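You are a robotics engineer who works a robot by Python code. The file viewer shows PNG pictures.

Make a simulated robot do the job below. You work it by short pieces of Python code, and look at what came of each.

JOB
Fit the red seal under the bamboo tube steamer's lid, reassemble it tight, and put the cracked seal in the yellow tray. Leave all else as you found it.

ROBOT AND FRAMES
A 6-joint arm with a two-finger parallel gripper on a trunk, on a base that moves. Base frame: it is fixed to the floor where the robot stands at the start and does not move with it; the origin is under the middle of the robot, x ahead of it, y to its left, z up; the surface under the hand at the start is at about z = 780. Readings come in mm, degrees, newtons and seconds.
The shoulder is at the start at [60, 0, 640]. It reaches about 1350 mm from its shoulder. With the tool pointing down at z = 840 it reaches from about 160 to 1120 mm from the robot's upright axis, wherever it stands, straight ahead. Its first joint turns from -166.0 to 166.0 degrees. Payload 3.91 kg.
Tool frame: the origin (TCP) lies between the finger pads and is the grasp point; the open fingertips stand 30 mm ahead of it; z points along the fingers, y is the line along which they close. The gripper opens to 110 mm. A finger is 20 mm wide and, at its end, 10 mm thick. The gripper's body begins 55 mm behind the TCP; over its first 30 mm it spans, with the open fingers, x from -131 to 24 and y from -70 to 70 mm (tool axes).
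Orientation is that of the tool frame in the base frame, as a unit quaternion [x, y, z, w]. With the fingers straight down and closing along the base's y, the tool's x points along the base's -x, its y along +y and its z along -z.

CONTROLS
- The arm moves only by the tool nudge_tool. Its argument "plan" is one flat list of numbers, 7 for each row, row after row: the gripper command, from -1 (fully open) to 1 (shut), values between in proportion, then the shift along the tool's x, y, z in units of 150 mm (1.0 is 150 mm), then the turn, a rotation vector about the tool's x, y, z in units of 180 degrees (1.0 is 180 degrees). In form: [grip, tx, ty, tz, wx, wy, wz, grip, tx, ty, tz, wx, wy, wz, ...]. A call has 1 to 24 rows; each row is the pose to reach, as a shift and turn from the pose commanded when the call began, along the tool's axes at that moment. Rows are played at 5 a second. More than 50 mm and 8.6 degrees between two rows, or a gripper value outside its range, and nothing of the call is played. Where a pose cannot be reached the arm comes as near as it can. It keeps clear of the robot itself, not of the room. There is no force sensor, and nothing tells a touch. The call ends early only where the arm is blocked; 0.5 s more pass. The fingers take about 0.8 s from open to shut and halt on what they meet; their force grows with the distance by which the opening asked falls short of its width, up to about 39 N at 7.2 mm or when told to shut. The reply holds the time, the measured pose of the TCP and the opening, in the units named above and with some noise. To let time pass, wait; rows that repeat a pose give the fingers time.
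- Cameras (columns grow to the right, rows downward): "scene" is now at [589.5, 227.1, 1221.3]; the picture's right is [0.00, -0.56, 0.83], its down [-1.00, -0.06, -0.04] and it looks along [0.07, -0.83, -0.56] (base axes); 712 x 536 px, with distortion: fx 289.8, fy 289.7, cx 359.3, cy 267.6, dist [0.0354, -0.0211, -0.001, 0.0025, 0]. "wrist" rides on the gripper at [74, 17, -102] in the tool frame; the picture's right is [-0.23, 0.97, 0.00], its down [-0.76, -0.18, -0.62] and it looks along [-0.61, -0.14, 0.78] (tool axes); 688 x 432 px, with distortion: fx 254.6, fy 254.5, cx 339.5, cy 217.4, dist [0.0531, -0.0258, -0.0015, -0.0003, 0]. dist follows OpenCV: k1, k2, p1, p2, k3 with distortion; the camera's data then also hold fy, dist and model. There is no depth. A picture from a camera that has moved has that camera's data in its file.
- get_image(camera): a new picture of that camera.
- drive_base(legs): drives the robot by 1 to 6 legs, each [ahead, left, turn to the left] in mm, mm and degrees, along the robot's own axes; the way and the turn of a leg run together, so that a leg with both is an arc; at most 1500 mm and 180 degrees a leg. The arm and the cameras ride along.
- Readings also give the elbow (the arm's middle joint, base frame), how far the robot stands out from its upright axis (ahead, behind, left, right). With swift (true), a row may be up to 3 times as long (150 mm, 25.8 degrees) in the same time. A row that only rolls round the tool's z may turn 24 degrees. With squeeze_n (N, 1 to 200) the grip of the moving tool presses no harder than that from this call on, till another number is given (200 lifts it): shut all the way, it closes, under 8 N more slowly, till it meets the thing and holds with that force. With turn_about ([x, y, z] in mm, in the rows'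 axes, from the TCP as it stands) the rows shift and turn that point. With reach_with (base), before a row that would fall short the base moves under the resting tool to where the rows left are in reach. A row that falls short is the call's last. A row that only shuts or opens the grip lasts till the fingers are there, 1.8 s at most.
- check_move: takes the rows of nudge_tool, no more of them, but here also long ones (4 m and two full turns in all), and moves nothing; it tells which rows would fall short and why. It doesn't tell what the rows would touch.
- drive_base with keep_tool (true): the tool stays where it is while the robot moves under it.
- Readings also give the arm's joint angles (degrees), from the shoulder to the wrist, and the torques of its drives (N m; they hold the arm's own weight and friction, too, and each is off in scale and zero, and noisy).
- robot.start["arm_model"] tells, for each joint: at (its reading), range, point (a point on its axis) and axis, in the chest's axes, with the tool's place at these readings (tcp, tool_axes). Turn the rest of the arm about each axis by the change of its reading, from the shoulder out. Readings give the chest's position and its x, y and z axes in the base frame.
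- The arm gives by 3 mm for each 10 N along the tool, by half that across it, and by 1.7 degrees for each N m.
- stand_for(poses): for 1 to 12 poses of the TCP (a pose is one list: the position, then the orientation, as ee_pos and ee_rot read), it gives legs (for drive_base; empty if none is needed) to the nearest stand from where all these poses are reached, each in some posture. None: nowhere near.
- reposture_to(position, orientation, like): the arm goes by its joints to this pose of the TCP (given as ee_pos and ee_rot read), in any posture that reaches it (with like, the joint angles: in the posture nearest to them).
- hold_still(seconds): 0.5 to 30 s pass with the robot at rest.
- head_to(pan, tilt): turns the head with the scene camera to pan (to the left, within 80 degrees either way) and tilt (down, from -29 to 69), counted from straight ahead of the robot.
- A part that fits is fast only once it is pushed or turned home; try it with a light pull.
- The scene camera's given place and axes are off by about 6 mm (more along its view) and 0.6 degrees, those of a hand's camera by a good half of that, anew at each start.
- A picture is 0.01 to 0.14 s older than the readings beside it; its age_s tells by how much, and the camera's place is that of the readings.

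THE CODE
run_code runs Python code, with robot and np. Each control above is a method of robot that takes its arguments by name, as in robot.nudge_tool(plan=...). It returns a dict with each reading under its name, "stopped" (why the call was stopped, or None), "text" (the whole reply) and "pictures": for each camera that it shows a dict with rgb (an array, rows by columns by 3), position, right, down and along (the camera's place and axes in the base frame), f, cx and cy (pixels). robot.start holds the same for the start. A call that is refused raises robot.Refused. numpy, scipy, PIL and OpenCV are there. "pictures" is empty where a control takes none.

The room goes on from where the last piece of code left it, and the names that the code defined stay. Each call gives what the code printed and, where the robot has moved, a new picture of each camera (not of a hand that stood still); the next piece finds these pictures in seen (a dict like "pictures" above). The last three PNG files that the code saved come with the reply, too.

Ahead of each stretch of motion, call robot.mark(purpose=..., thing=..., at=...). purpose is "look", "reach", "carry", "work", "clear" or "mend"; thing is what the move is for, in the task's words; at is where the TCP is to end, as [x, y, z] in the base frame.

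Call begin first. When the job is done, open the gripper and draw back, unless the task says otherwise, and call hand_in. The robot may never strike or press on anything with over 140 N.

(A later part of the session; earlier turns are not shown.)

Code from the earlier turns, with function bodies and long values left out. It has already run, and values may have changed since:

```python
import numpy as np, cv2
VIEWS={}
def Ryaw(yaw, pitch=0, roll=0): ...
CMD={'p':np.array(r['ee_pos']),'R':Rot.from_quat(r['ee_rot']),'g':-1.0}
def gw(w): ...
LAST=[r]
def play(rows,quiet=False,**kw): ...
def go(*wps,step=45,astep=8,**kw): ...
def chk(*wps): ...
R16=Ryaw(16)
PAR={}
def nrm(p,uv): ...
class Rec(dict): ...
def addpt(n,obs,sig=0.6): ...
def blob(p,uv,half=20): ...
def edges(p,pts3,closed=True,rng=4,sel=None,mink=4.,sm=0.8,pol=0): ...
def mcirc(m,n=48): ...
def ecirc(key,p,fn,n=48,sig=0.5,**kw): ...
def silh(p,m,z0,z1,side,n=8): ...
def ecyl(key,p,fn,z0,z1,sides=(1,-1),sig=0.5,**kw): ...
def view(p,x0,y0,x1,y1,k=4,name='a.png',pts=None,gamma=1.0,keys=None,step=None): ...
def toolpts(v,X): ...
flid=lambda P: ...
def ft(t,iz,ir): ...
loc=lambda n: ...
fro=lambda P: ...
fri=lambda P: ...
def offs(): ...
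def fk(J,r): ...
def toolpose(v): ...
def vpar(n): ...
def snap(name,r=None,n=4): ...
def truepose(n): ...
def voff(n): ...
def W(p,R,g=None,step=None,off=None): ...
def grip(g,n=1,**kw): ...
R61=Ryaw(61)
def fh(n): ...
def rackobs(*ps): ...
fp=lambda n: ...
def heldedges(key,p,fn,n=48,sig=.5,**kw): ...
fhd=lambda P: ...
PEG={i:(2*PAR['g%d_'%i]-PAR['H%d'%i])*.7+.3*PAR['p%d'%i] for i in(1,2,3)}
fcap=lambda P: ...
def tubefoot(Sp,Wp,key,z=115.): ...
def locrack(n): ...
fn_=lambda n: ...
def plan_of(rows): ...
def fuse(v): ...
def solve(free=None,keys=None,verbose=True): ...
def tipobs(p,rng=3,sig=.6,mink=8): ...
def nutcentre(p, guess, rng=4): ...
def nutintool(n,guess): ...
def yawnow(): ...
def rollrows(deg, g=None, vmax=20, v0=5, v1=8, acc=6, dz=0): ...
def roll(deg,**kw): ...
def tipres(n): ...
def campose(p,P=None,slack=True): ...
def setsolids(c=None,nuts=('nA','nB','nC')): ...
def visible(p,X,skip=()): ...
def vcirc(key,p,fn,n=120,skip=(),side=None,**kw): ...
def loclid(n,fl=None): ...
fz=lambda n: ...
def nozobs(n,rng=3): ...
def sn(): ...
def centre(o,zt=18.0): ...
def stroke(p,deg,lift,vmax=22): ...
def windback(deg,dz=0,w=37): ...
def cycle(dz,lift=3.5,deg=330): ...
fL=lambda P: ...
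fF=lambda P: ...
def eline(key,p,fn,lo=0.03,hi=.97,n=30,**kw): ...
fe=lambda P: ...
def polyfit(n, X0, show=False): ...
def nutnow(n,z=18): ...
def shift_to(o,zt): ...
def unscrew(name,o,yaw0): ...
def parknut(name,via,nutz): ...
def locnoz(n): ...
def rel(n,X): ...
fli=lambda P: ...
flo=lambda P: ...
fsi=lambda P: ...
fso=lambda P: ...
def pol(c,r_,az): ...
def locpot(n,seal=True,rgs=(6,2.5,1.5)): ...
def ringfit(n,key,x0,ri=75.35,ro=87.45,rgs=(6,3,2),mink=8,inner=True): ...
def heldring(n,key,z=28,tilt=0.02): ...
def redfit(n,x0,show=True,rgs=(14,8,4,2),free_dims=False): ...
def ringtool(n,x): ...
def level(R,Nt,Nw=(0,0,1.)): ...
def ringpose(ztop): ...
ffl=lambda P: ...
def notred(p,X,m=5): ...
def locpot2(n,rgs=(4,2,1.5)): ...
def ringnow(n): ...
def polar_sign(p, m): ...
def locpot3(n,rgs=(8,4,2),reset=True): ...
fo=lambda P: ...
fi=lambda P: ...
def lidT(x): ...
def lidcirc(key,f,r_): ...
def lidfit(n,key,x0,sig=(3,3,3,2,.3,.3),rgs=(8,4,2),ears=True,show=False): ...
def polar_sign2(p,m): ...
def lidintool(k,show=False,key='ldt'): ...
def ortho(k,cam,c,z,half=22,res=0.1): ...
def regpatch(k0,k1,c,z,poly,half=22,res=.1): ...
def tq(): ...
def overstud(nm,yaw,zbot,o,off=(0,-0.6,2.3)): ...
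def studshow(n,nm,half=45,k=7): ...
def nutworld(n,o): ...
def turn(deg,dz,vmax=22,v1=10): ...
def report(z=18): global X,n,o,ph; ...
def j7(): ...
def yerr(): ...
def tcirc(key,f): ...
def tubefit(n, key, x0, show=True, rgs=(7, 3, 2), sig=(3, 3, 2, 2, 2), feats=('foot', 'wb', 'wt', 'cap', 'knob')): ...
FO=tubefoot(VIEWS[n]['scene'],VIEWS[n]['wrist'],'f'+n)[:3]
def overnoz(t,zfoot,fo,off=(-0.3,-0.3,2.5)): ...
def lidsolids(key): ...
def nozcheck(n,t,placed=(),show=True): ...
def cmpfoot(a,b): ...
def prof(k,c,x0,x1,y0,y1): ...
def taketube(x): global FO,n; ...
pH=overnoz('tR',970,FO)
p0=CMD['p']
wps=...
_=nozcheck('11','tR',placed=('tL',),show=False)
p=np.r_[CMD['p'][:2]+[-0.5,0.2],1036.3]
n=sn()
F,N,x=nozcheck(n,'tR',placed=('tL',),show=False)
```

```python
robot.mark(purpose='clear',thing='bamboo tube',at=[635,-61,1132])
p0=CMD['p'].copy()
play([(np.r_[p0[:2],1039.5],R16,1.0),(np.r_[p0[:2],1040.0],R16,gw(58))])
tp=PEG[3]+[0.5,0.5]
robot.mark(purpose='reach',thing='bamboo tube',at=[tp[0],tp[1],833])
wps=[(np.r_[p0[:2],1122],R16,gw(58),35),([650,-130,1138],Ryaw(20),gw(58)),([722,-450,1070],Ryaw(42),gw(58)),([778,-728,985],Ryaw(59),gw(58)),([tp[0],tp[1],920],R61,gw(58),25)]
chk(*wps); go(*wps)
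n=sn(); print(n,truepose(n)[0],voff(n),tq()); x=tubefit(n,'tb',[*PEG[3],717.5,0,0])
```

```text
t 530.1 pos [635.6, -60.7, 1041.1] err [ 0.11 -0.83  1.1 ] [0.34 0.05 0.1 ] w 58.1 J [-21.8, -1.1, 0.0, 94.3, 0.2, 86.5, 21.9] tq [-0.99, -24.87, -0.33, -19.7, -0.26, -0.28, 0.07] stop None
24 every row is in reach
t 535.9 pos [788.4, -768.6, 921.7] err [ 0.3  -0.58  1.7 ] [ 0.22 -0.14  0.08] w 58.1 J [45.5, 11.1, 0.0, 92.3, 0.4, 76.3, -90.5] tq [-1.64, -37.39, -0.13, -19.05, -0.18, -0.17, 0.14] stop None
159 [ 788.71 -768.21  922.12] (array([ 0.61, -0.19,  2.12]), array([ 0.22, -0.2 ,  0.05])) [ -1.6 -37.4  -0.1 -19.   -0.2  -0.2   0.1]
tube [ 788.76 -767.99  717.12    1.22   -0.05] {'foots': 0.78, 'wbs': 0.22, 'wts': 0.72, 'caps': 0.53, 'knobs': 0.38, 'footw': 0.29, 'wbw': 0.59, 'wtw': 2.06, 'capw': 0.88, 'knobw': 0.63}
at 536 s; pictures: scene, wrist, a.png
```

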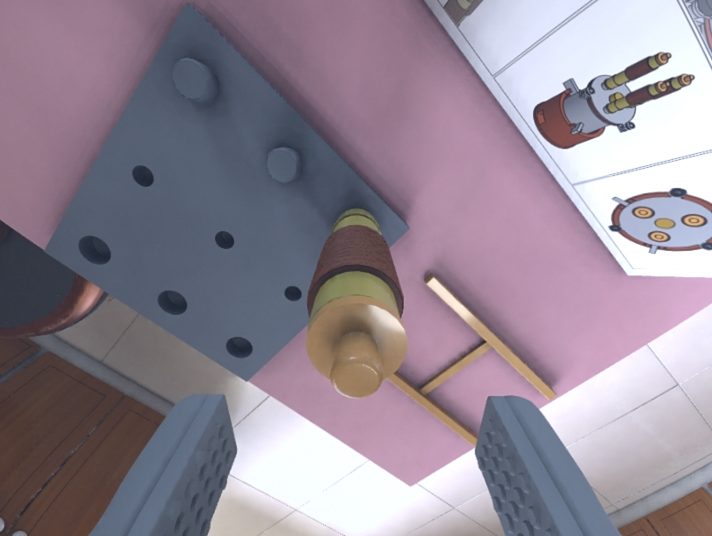

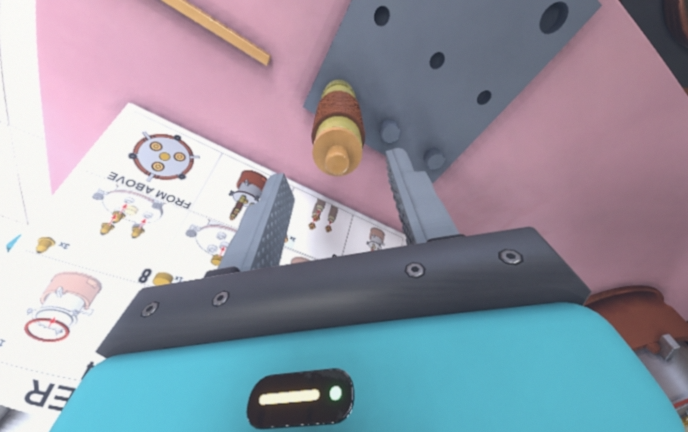

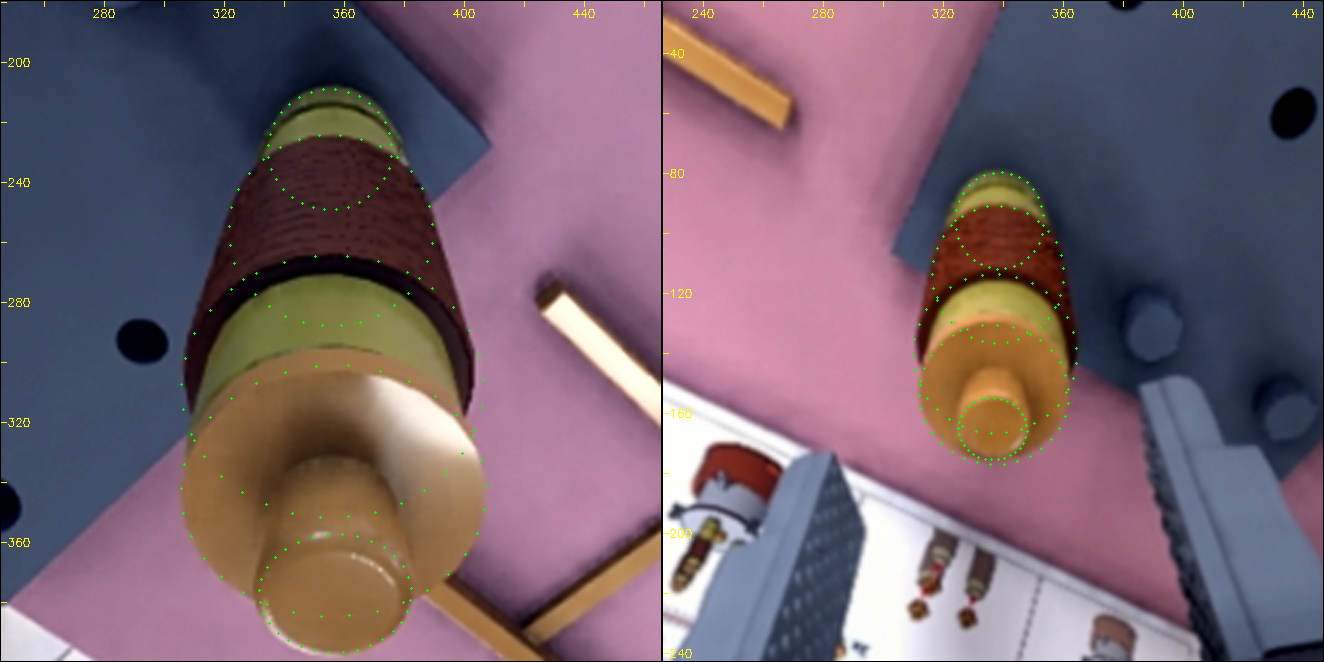

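```python
taketube(x)
assert abs(LAST[0]['width']-39.2)<1 and np.hypot(*FO[:2])<3
pH=overnoz('tF',970,FO,off=(-0.8,-0.2,2.0))
robot.mark(purpose='carry',thing='bamboo tube',at=[700.2,-0.5,1043])
p0=CMD['p']
wps=[(p0+[0,0,28],R61,1.0,20),(p0+[-10,24,115],Ryaw(58),1.0),([738,-480,1070],Ryaw(40),1.0),([716,-90,1118],Ryaw(19),1.0),(pH+[1,-3,22],R16,1.0,35),(pH,R16,1.0,16)]
chk(*wps); go(*wps)
n=sn(); print(n,truepose(n)[0],voff(n),tq()); F,N,x=nozcheck(n,'tF',placed=('tL','tR'))
_=nozcheck('5','tF',placed=('tL','tR'),show=False); print(truepose('5')[0][2]-_[2][2])
```

```text
t 537.5 pos [787.6, -768.8, 832.2] err [-0.66 -0.71  2.7 ] [ 0.45  0.13 -0.07] w 51.8 J [45.6, 13.3, 0.0, 99.2, 0.4, 67.6, -90.6] tq [-1.29, -38.11, -0.02, -18.81, -0.08, -0.28, 0.05] stop None
160 [ 788.12 -768.89  831.88] (array([-0.14, -0.8 ,  2.38]), array([0.38, 0.12, 0.  ])) [-1.1  -0.12 -0.82] [ -0.03   0.48 115.46  16.71]
t 538.6 pos [788.4, -769.5, 832.5] err [ 0.04 -1.88  3.  ] [ 0.37 -0.18 -0.07] w 38.9 J [45.6, 13.1, 0.0, 99.4, 0.4, 67.3, -90.6] tq [-1.39, -39.12, -0.32, -18.81, -0.16, -0.17, 0.08] stop None
161 [ 787.86 -768.66  831.54] [  0.     0.74 115.32] 38.9 [np.float64(211.5), np.float64(213.53), np.float64(221.93)]
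25 every row is in reach
t 544.6 pos [699.8, -2.7, 1096.0] err [-1.68 -1.32  3.61] [-0.1  -0.13  0.21] w 38.9 J [-22.5, 8.1, 0.0, 77.9, -0.1, 93.9, 22.4] tq [-1.24, -34.35, -0.17, -19.17, -0.36, -0.33, 0.07] stop None
t 545.2 pos [700.6, -3.4, 1087.0] err [-0.74 -2.43  3.68] [-0.23 -0.03  0.21] w 38.9 J [-22.4, 7.9, 0.0, 79.0, -0.1, 93.0, 22.3] tq [-1.67, -34.29, -0.25, -19.38, -0.32, -0.35, 0.12] stop None
162 [ 700.58   -3.33 1087.58] (array([-0.76, -2.36,  4.27]), array([-0.2 ,  0.02,  0.2 ])) [ -1.7 -34.3  -0.2 -19.4  -0.3  -0.4   0.1]
lid [649.48 -11.42 911.7   -0.01  -0.02  -0.07] {'rims': 0.34, 'rimw': 0.27, 'capw': 0.48}
foot in tool [ -0.08   0.74 115.31  16.68] world [700.41  -3.   972.27] nozzle tip [700.22  -0.4  959.48] foot-nozzle [ 0.19 -2.6  12.78]
lid [649.32 -10.78 912.79   0.    -0.03  -0.03] {'rims': 0.11, 'rimw': 0.25, 'capw': 0.24}
foot in tool [ -0.07   0.65 114.95  16.47] world [700.2   -0.75 927.92] nozzle tip [700.09   0.25 960.53] foot-nozzle [  0.11  -1.   -32.61]
130.08478630264585
at 545 s; pictures: scene, wrist, a.png
```

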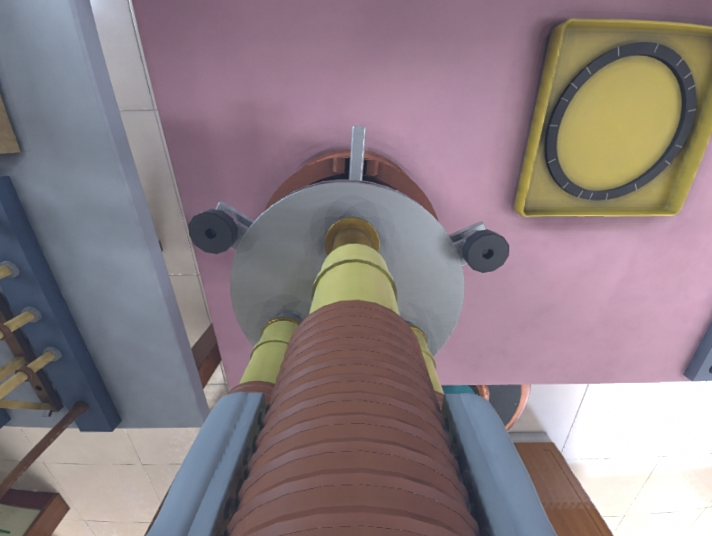

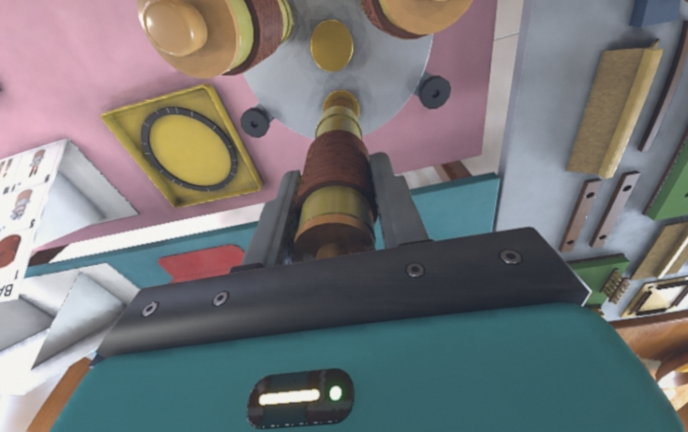

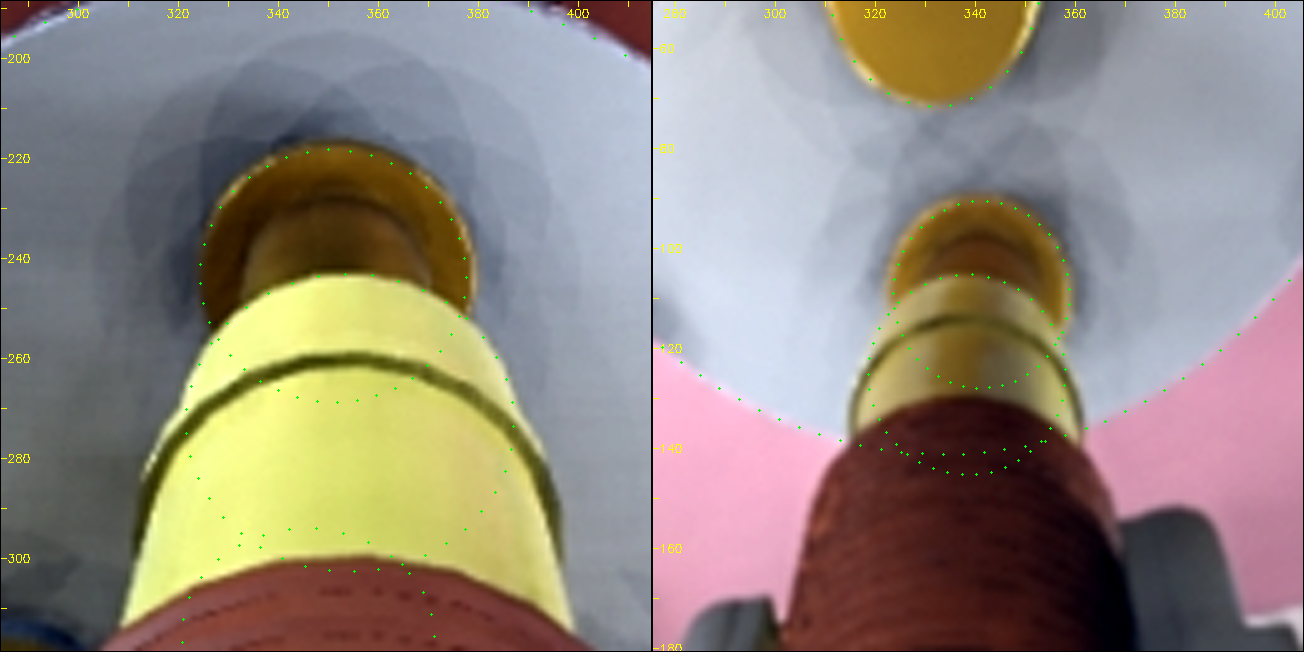

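```python
p=np.r_[CMD['p'][:2]+[-0.1,0.8],1035.8]
go((np.r_[p[:2],1072],R16,1.0,10),(p+[0,0,14],R16,1.0,12),(p,R16,1.0,5))
n=sn(); print(n,truepose(n)[0],voff(n),tq()); F,N,x=nozcheck(n,'tF',placed=('tL','tR'),show=False); cmpfoot('5',n)
for k in('5',n): print(k,[float(a) for a in prof(k,'wrist',335,341,95,230)],[float(a) for a in prof(k,'scene',350,358,230,310)])
print(truepose(n)[0][2]-x[2])
```

```text
t 546.8 pos [700.2, -1.7, 1042.2] err [-1.04 -1.53  6.4 ] [-0.08 -0.24  0.21] w 38.9 J [-22.6, 7.6, 0.0, 84.3, -0.2, 87.8, 22.5] tq [-0.62, -26.88, -0.3, -13.91, -0.18, -0.16, 0.04] stop None
163 [ 699.98   -1.5  1042.23] (array([-1.26, -1.33,  6.43]), array([-0.13, -0.23,  0.26])) [ -0.6 -26.9  -0.3 -13.9  -0.2  -0.2   0. ]
lid [649.77 -11.89 912.22  -0.01  -0.03  -0.07] {'rims': 0.29, 'rimw': 0.23, 'capw': 0.49}
foot in tool [  0.98   0.62 116.18  17.21] world [699.32  -1.44 926.04] nozzle tip [700.51  -0.86 960.  ] foot-nozzle [ -1.19  -0.58 -33.97]
5 [102.58, 104.3, 106.55, 112.97, 129.57, 185.78, 211.45, 213.63, 221.98] [239.57, 244.03, 259.43, 262.5, 300.09]
163 [102.99, 112.91, 115.39, 129.44, 185.52, 211.45, 213.8, 222.33] [231.32, 238.7, 243.4, 258.9, 261.77, 299.53, 307.47]
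130.00545624686833
at 547 s; pictures: scene, wrist, a.png
```

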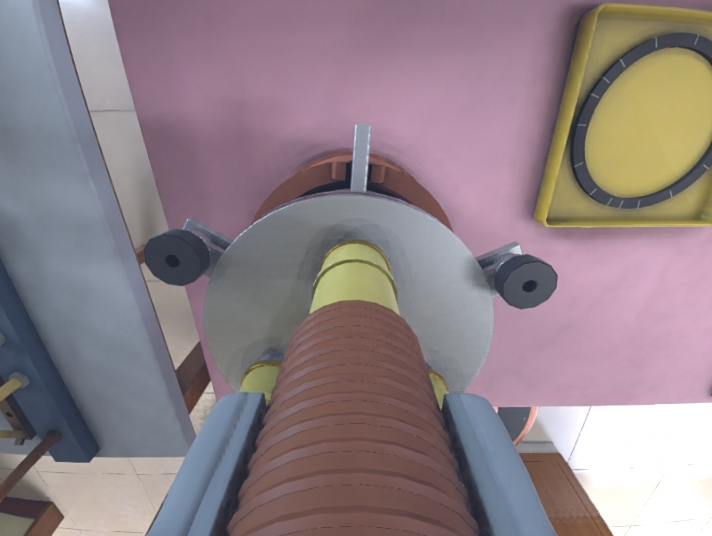

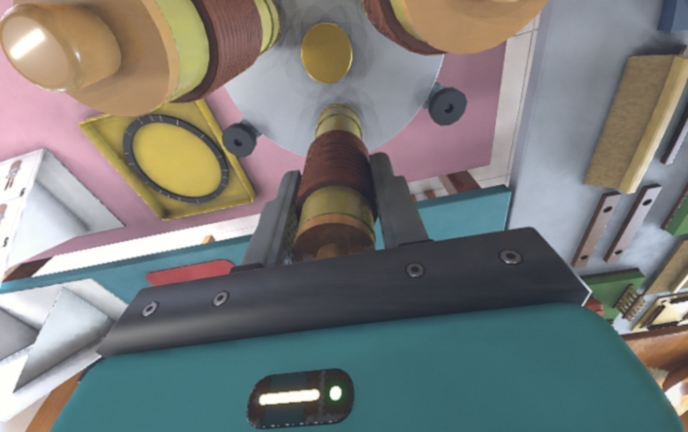

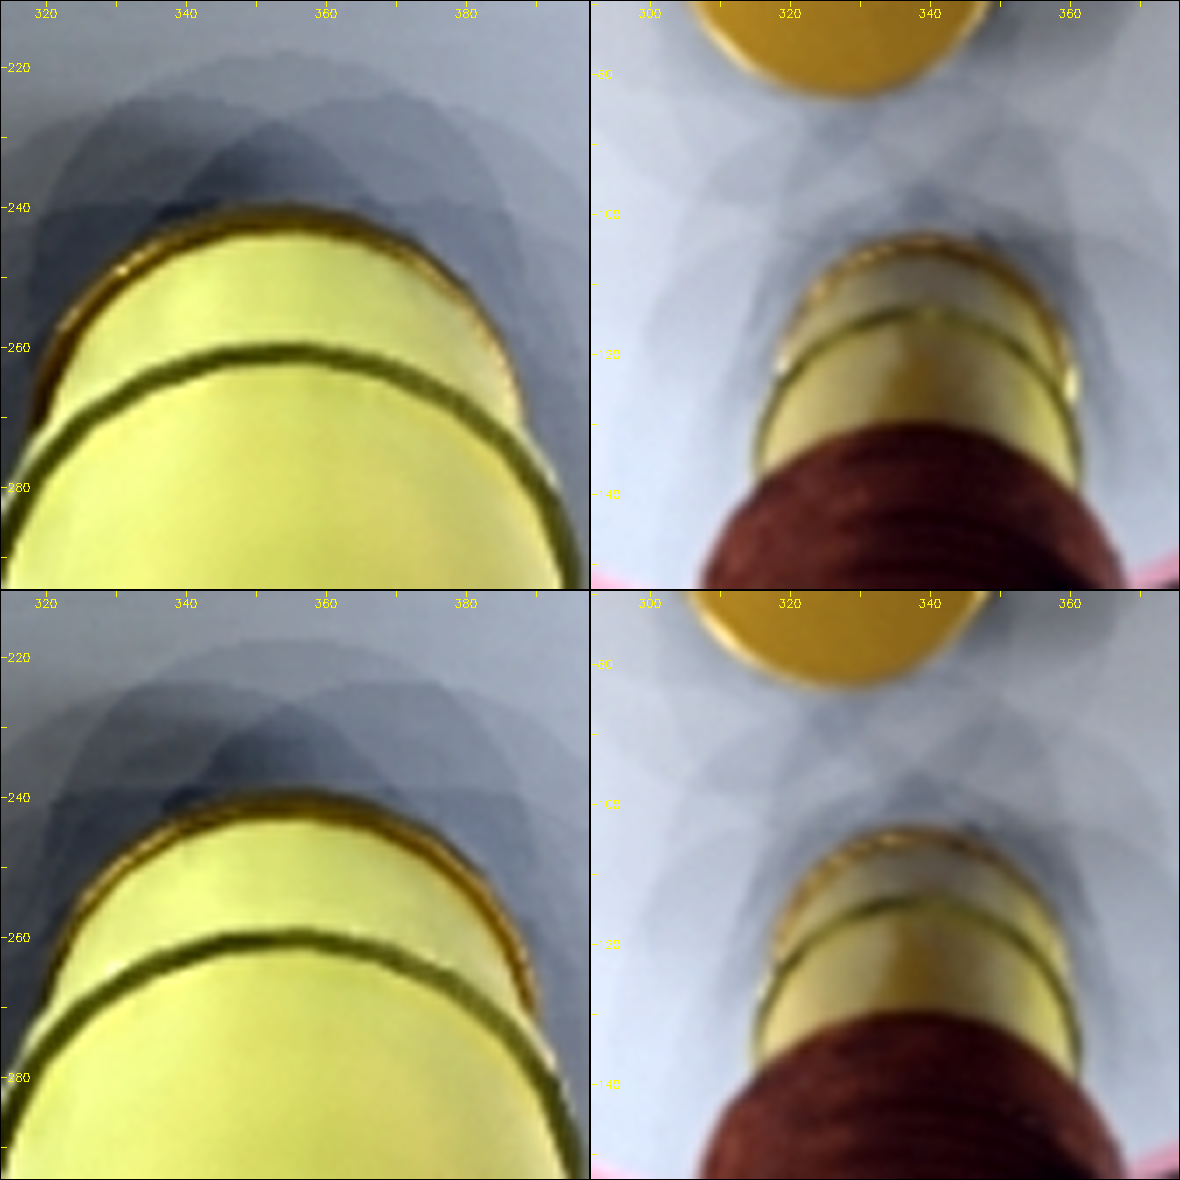

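```python
robot.mark(purpose='clear',thing='bamboo tube steamer',at=[640,-130,1210])
p0=CMD['p'].copy()
play([(np.r_[p0[:2],1039.0],R16,1.0),(np.r_[p0[:2],1039.5],R16,gw(58))])
wps=[(np.r_[p0[:2],1125],R16,gw(60),35),([690,-25,1175],R16,gw(85),35),([640,-130,1210],R16,-1.0,40)]
chk(*wps); go(*wps)
n=sn(); print(n,truepose(n)[0],LAST[0]['width'])
view(VIEWS[n]['scene'],0,0,712,536,2,'a.png',keys=lambda k:False,step=100)
view(VIEWS[n]['wrist'],100,0,588,260,3,'b.png',keys=lambda k:False,step=100)
for t in('tL','tR','tF'):
    tubefit(n,'tb',[*PAR[t],928,0,0],show=False,rgs=(4,2,2))
    tubefit('4','tb',[*PAR[t],928,0,0],show=False,rgs=(4,2,2))
```

```text
t 547.7 pos [700.6, -0.7, 1042.3] err [-0.64 -0.53  2.8 ] [-0.21 -0.15  0.21] w 57.8 J [-22.5, 7.5, 0.0, 84.4, -0.2, 87.8, 22.4] tq [-0.97, -33.68, -0.15, -19.65, -0.22, -0.19, 0.03] stop None
9 every row is in reach
t 550.1 pos [637.1, -133.4, 1212.6] err [-2.9 -3.4  2.6] [ 0.13 -0.1   0.21] w 108.1 J [-15.8, -1.8, 0.0, 76.8, 0.0, 104.6, 15.7] tq [-1.62, -22.94, -0.29, -18.12, -0.34, -0.26, 0.07] stop None
164 [ 637.08 -133.06 1212.26] 108.1
tube [613.21  24.59 928.05  -0.25  -1.07] {'foots': 0.23, 'wbs': 0.37, 'wts': 0.74, 'caps': 0.22, 'knobs': 0.23, 'footw': 0.16, 'wbw': 0.11, 'wtw': 0.17, 'capw': 0.35, 'knobw': 0.49}
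tube [614.74  26.62 928.31  -0.13   0.1 ] {'foots': 0.52, 'wbs': 0.63, 'wts': 0.99, 'caps': 0.08, 'knobs': 0.11, 'wbw': 0.11, 'capw': 0.81, 'knobw': 0.28, 'wtw': 0.98}
tube [632.7  -61.19 928.43  -0.07   0.68] {'foots': 0.33, 'wbs': 0.16, 'wts': 0.44, 'caps': 0.22, 'knobs': 0.31, 'footw': 0.49, 'wbw': 0.1, 'wtw': 2.34, 'capw': 0.51, 'knobw': 0.22}
tube [634.45 -60.81 928.34  -1.61  -0.02] {'foots': 1.09, 'wbs': 0.34, 'wts': 0.45, 'caps': 0.21, 'knobs': 0.19, 'footw': 0.4, 'wbw': 0.4, 'wtw': 0.33, 'capw': 0.74, 'knobw': 0.76}
tube [700.03  -1.75 928.21   0.67  -1.06] {'foots': 0.19, 'wbs': 0.17, 'wts': 0.5, 'caps': 0.25, 'knobs': 0.18, 'footw': 2.12, 'wbw': 0.32}
tube [700.38  -0.29 928.61   0.6    0.63] {'foots': 0.79, 'wbs': 0.14, 'wts': 0.6, 'caps': 0.57, 'knobs': 0.23, 'footw': 1.0, 'wbw': 0.31, 'wtw': 0.96, 'capw': 0.92, 'knobw': 0.83}
at 550 s; pictures: scene, wrist, a.png, b.png
```

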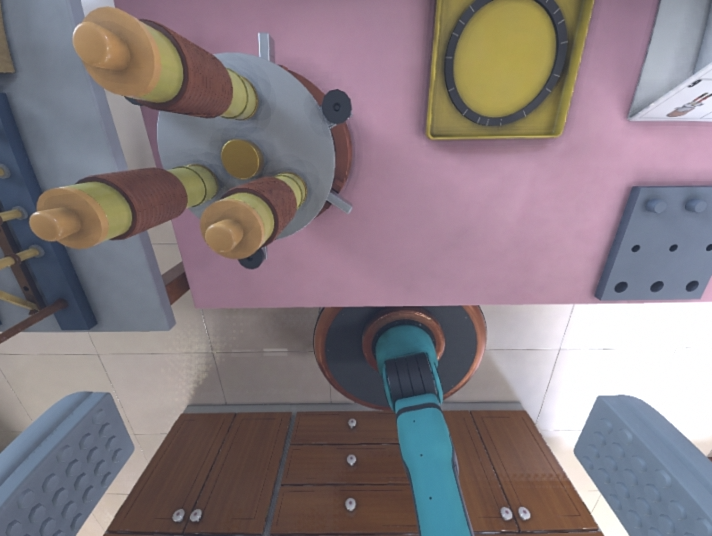

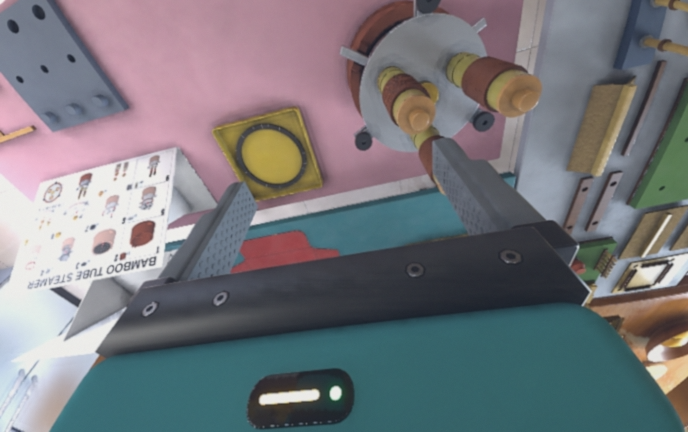

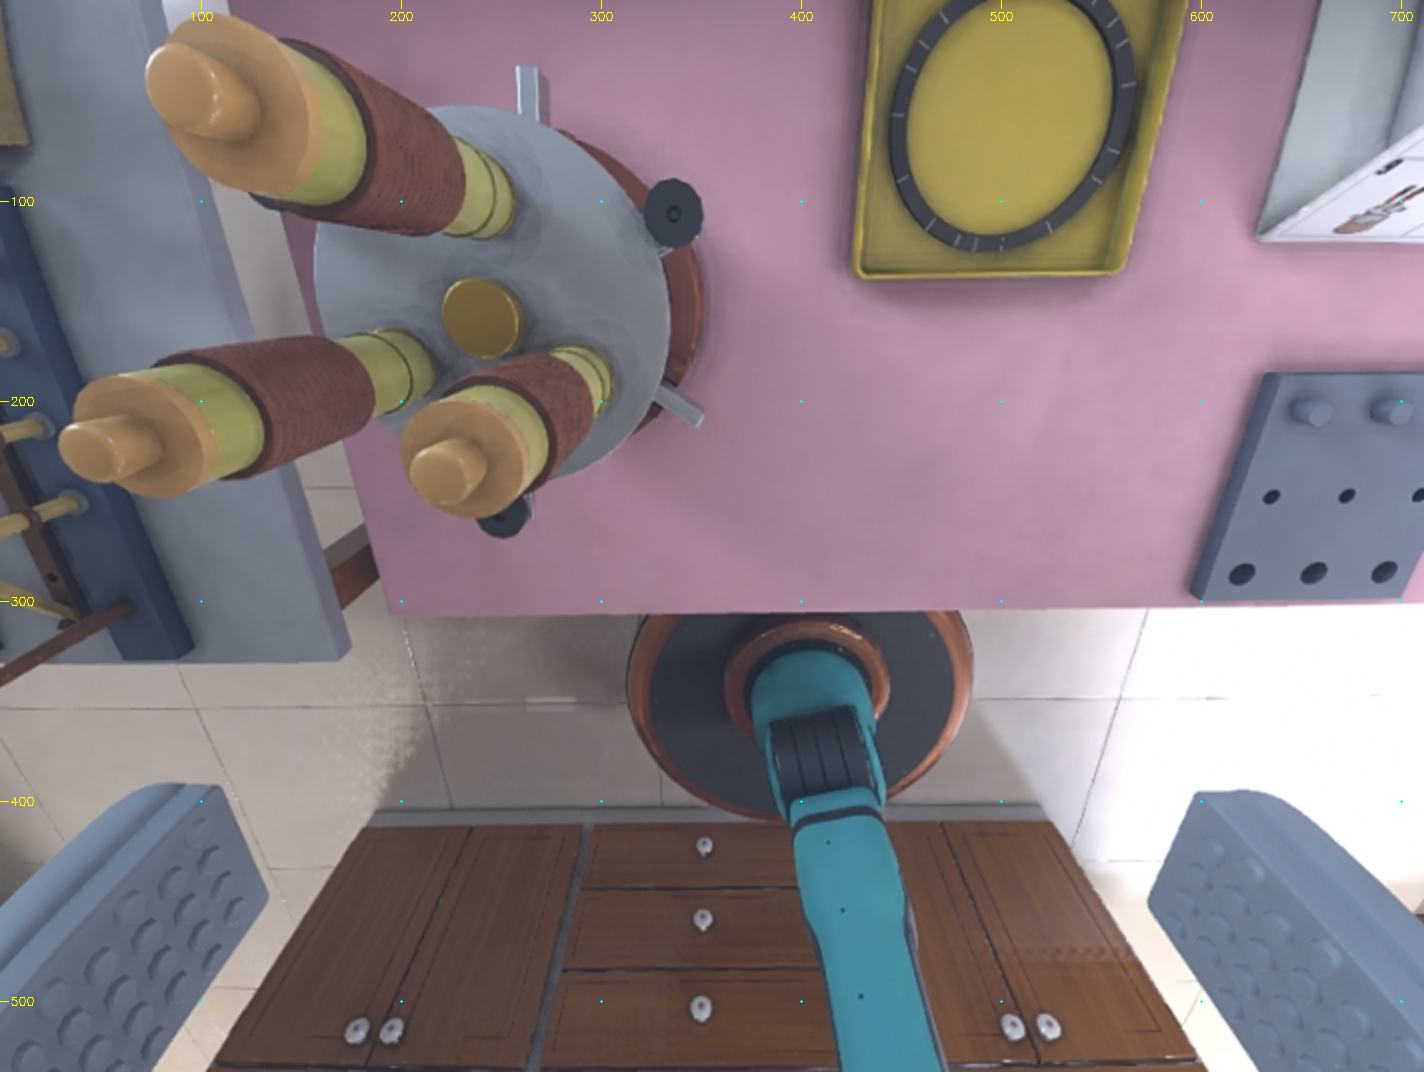

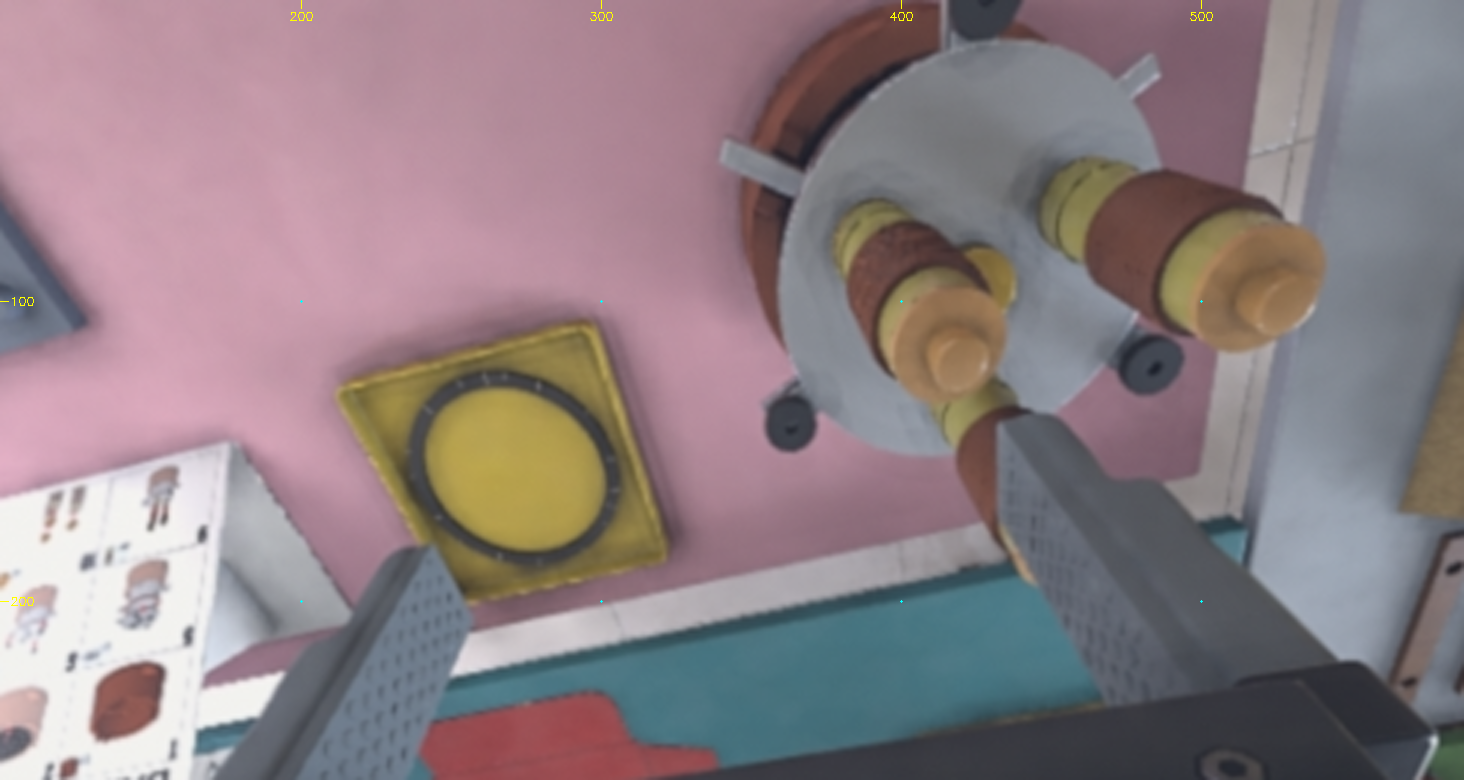

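Request:
hand_in()

```text
Handed in.
```

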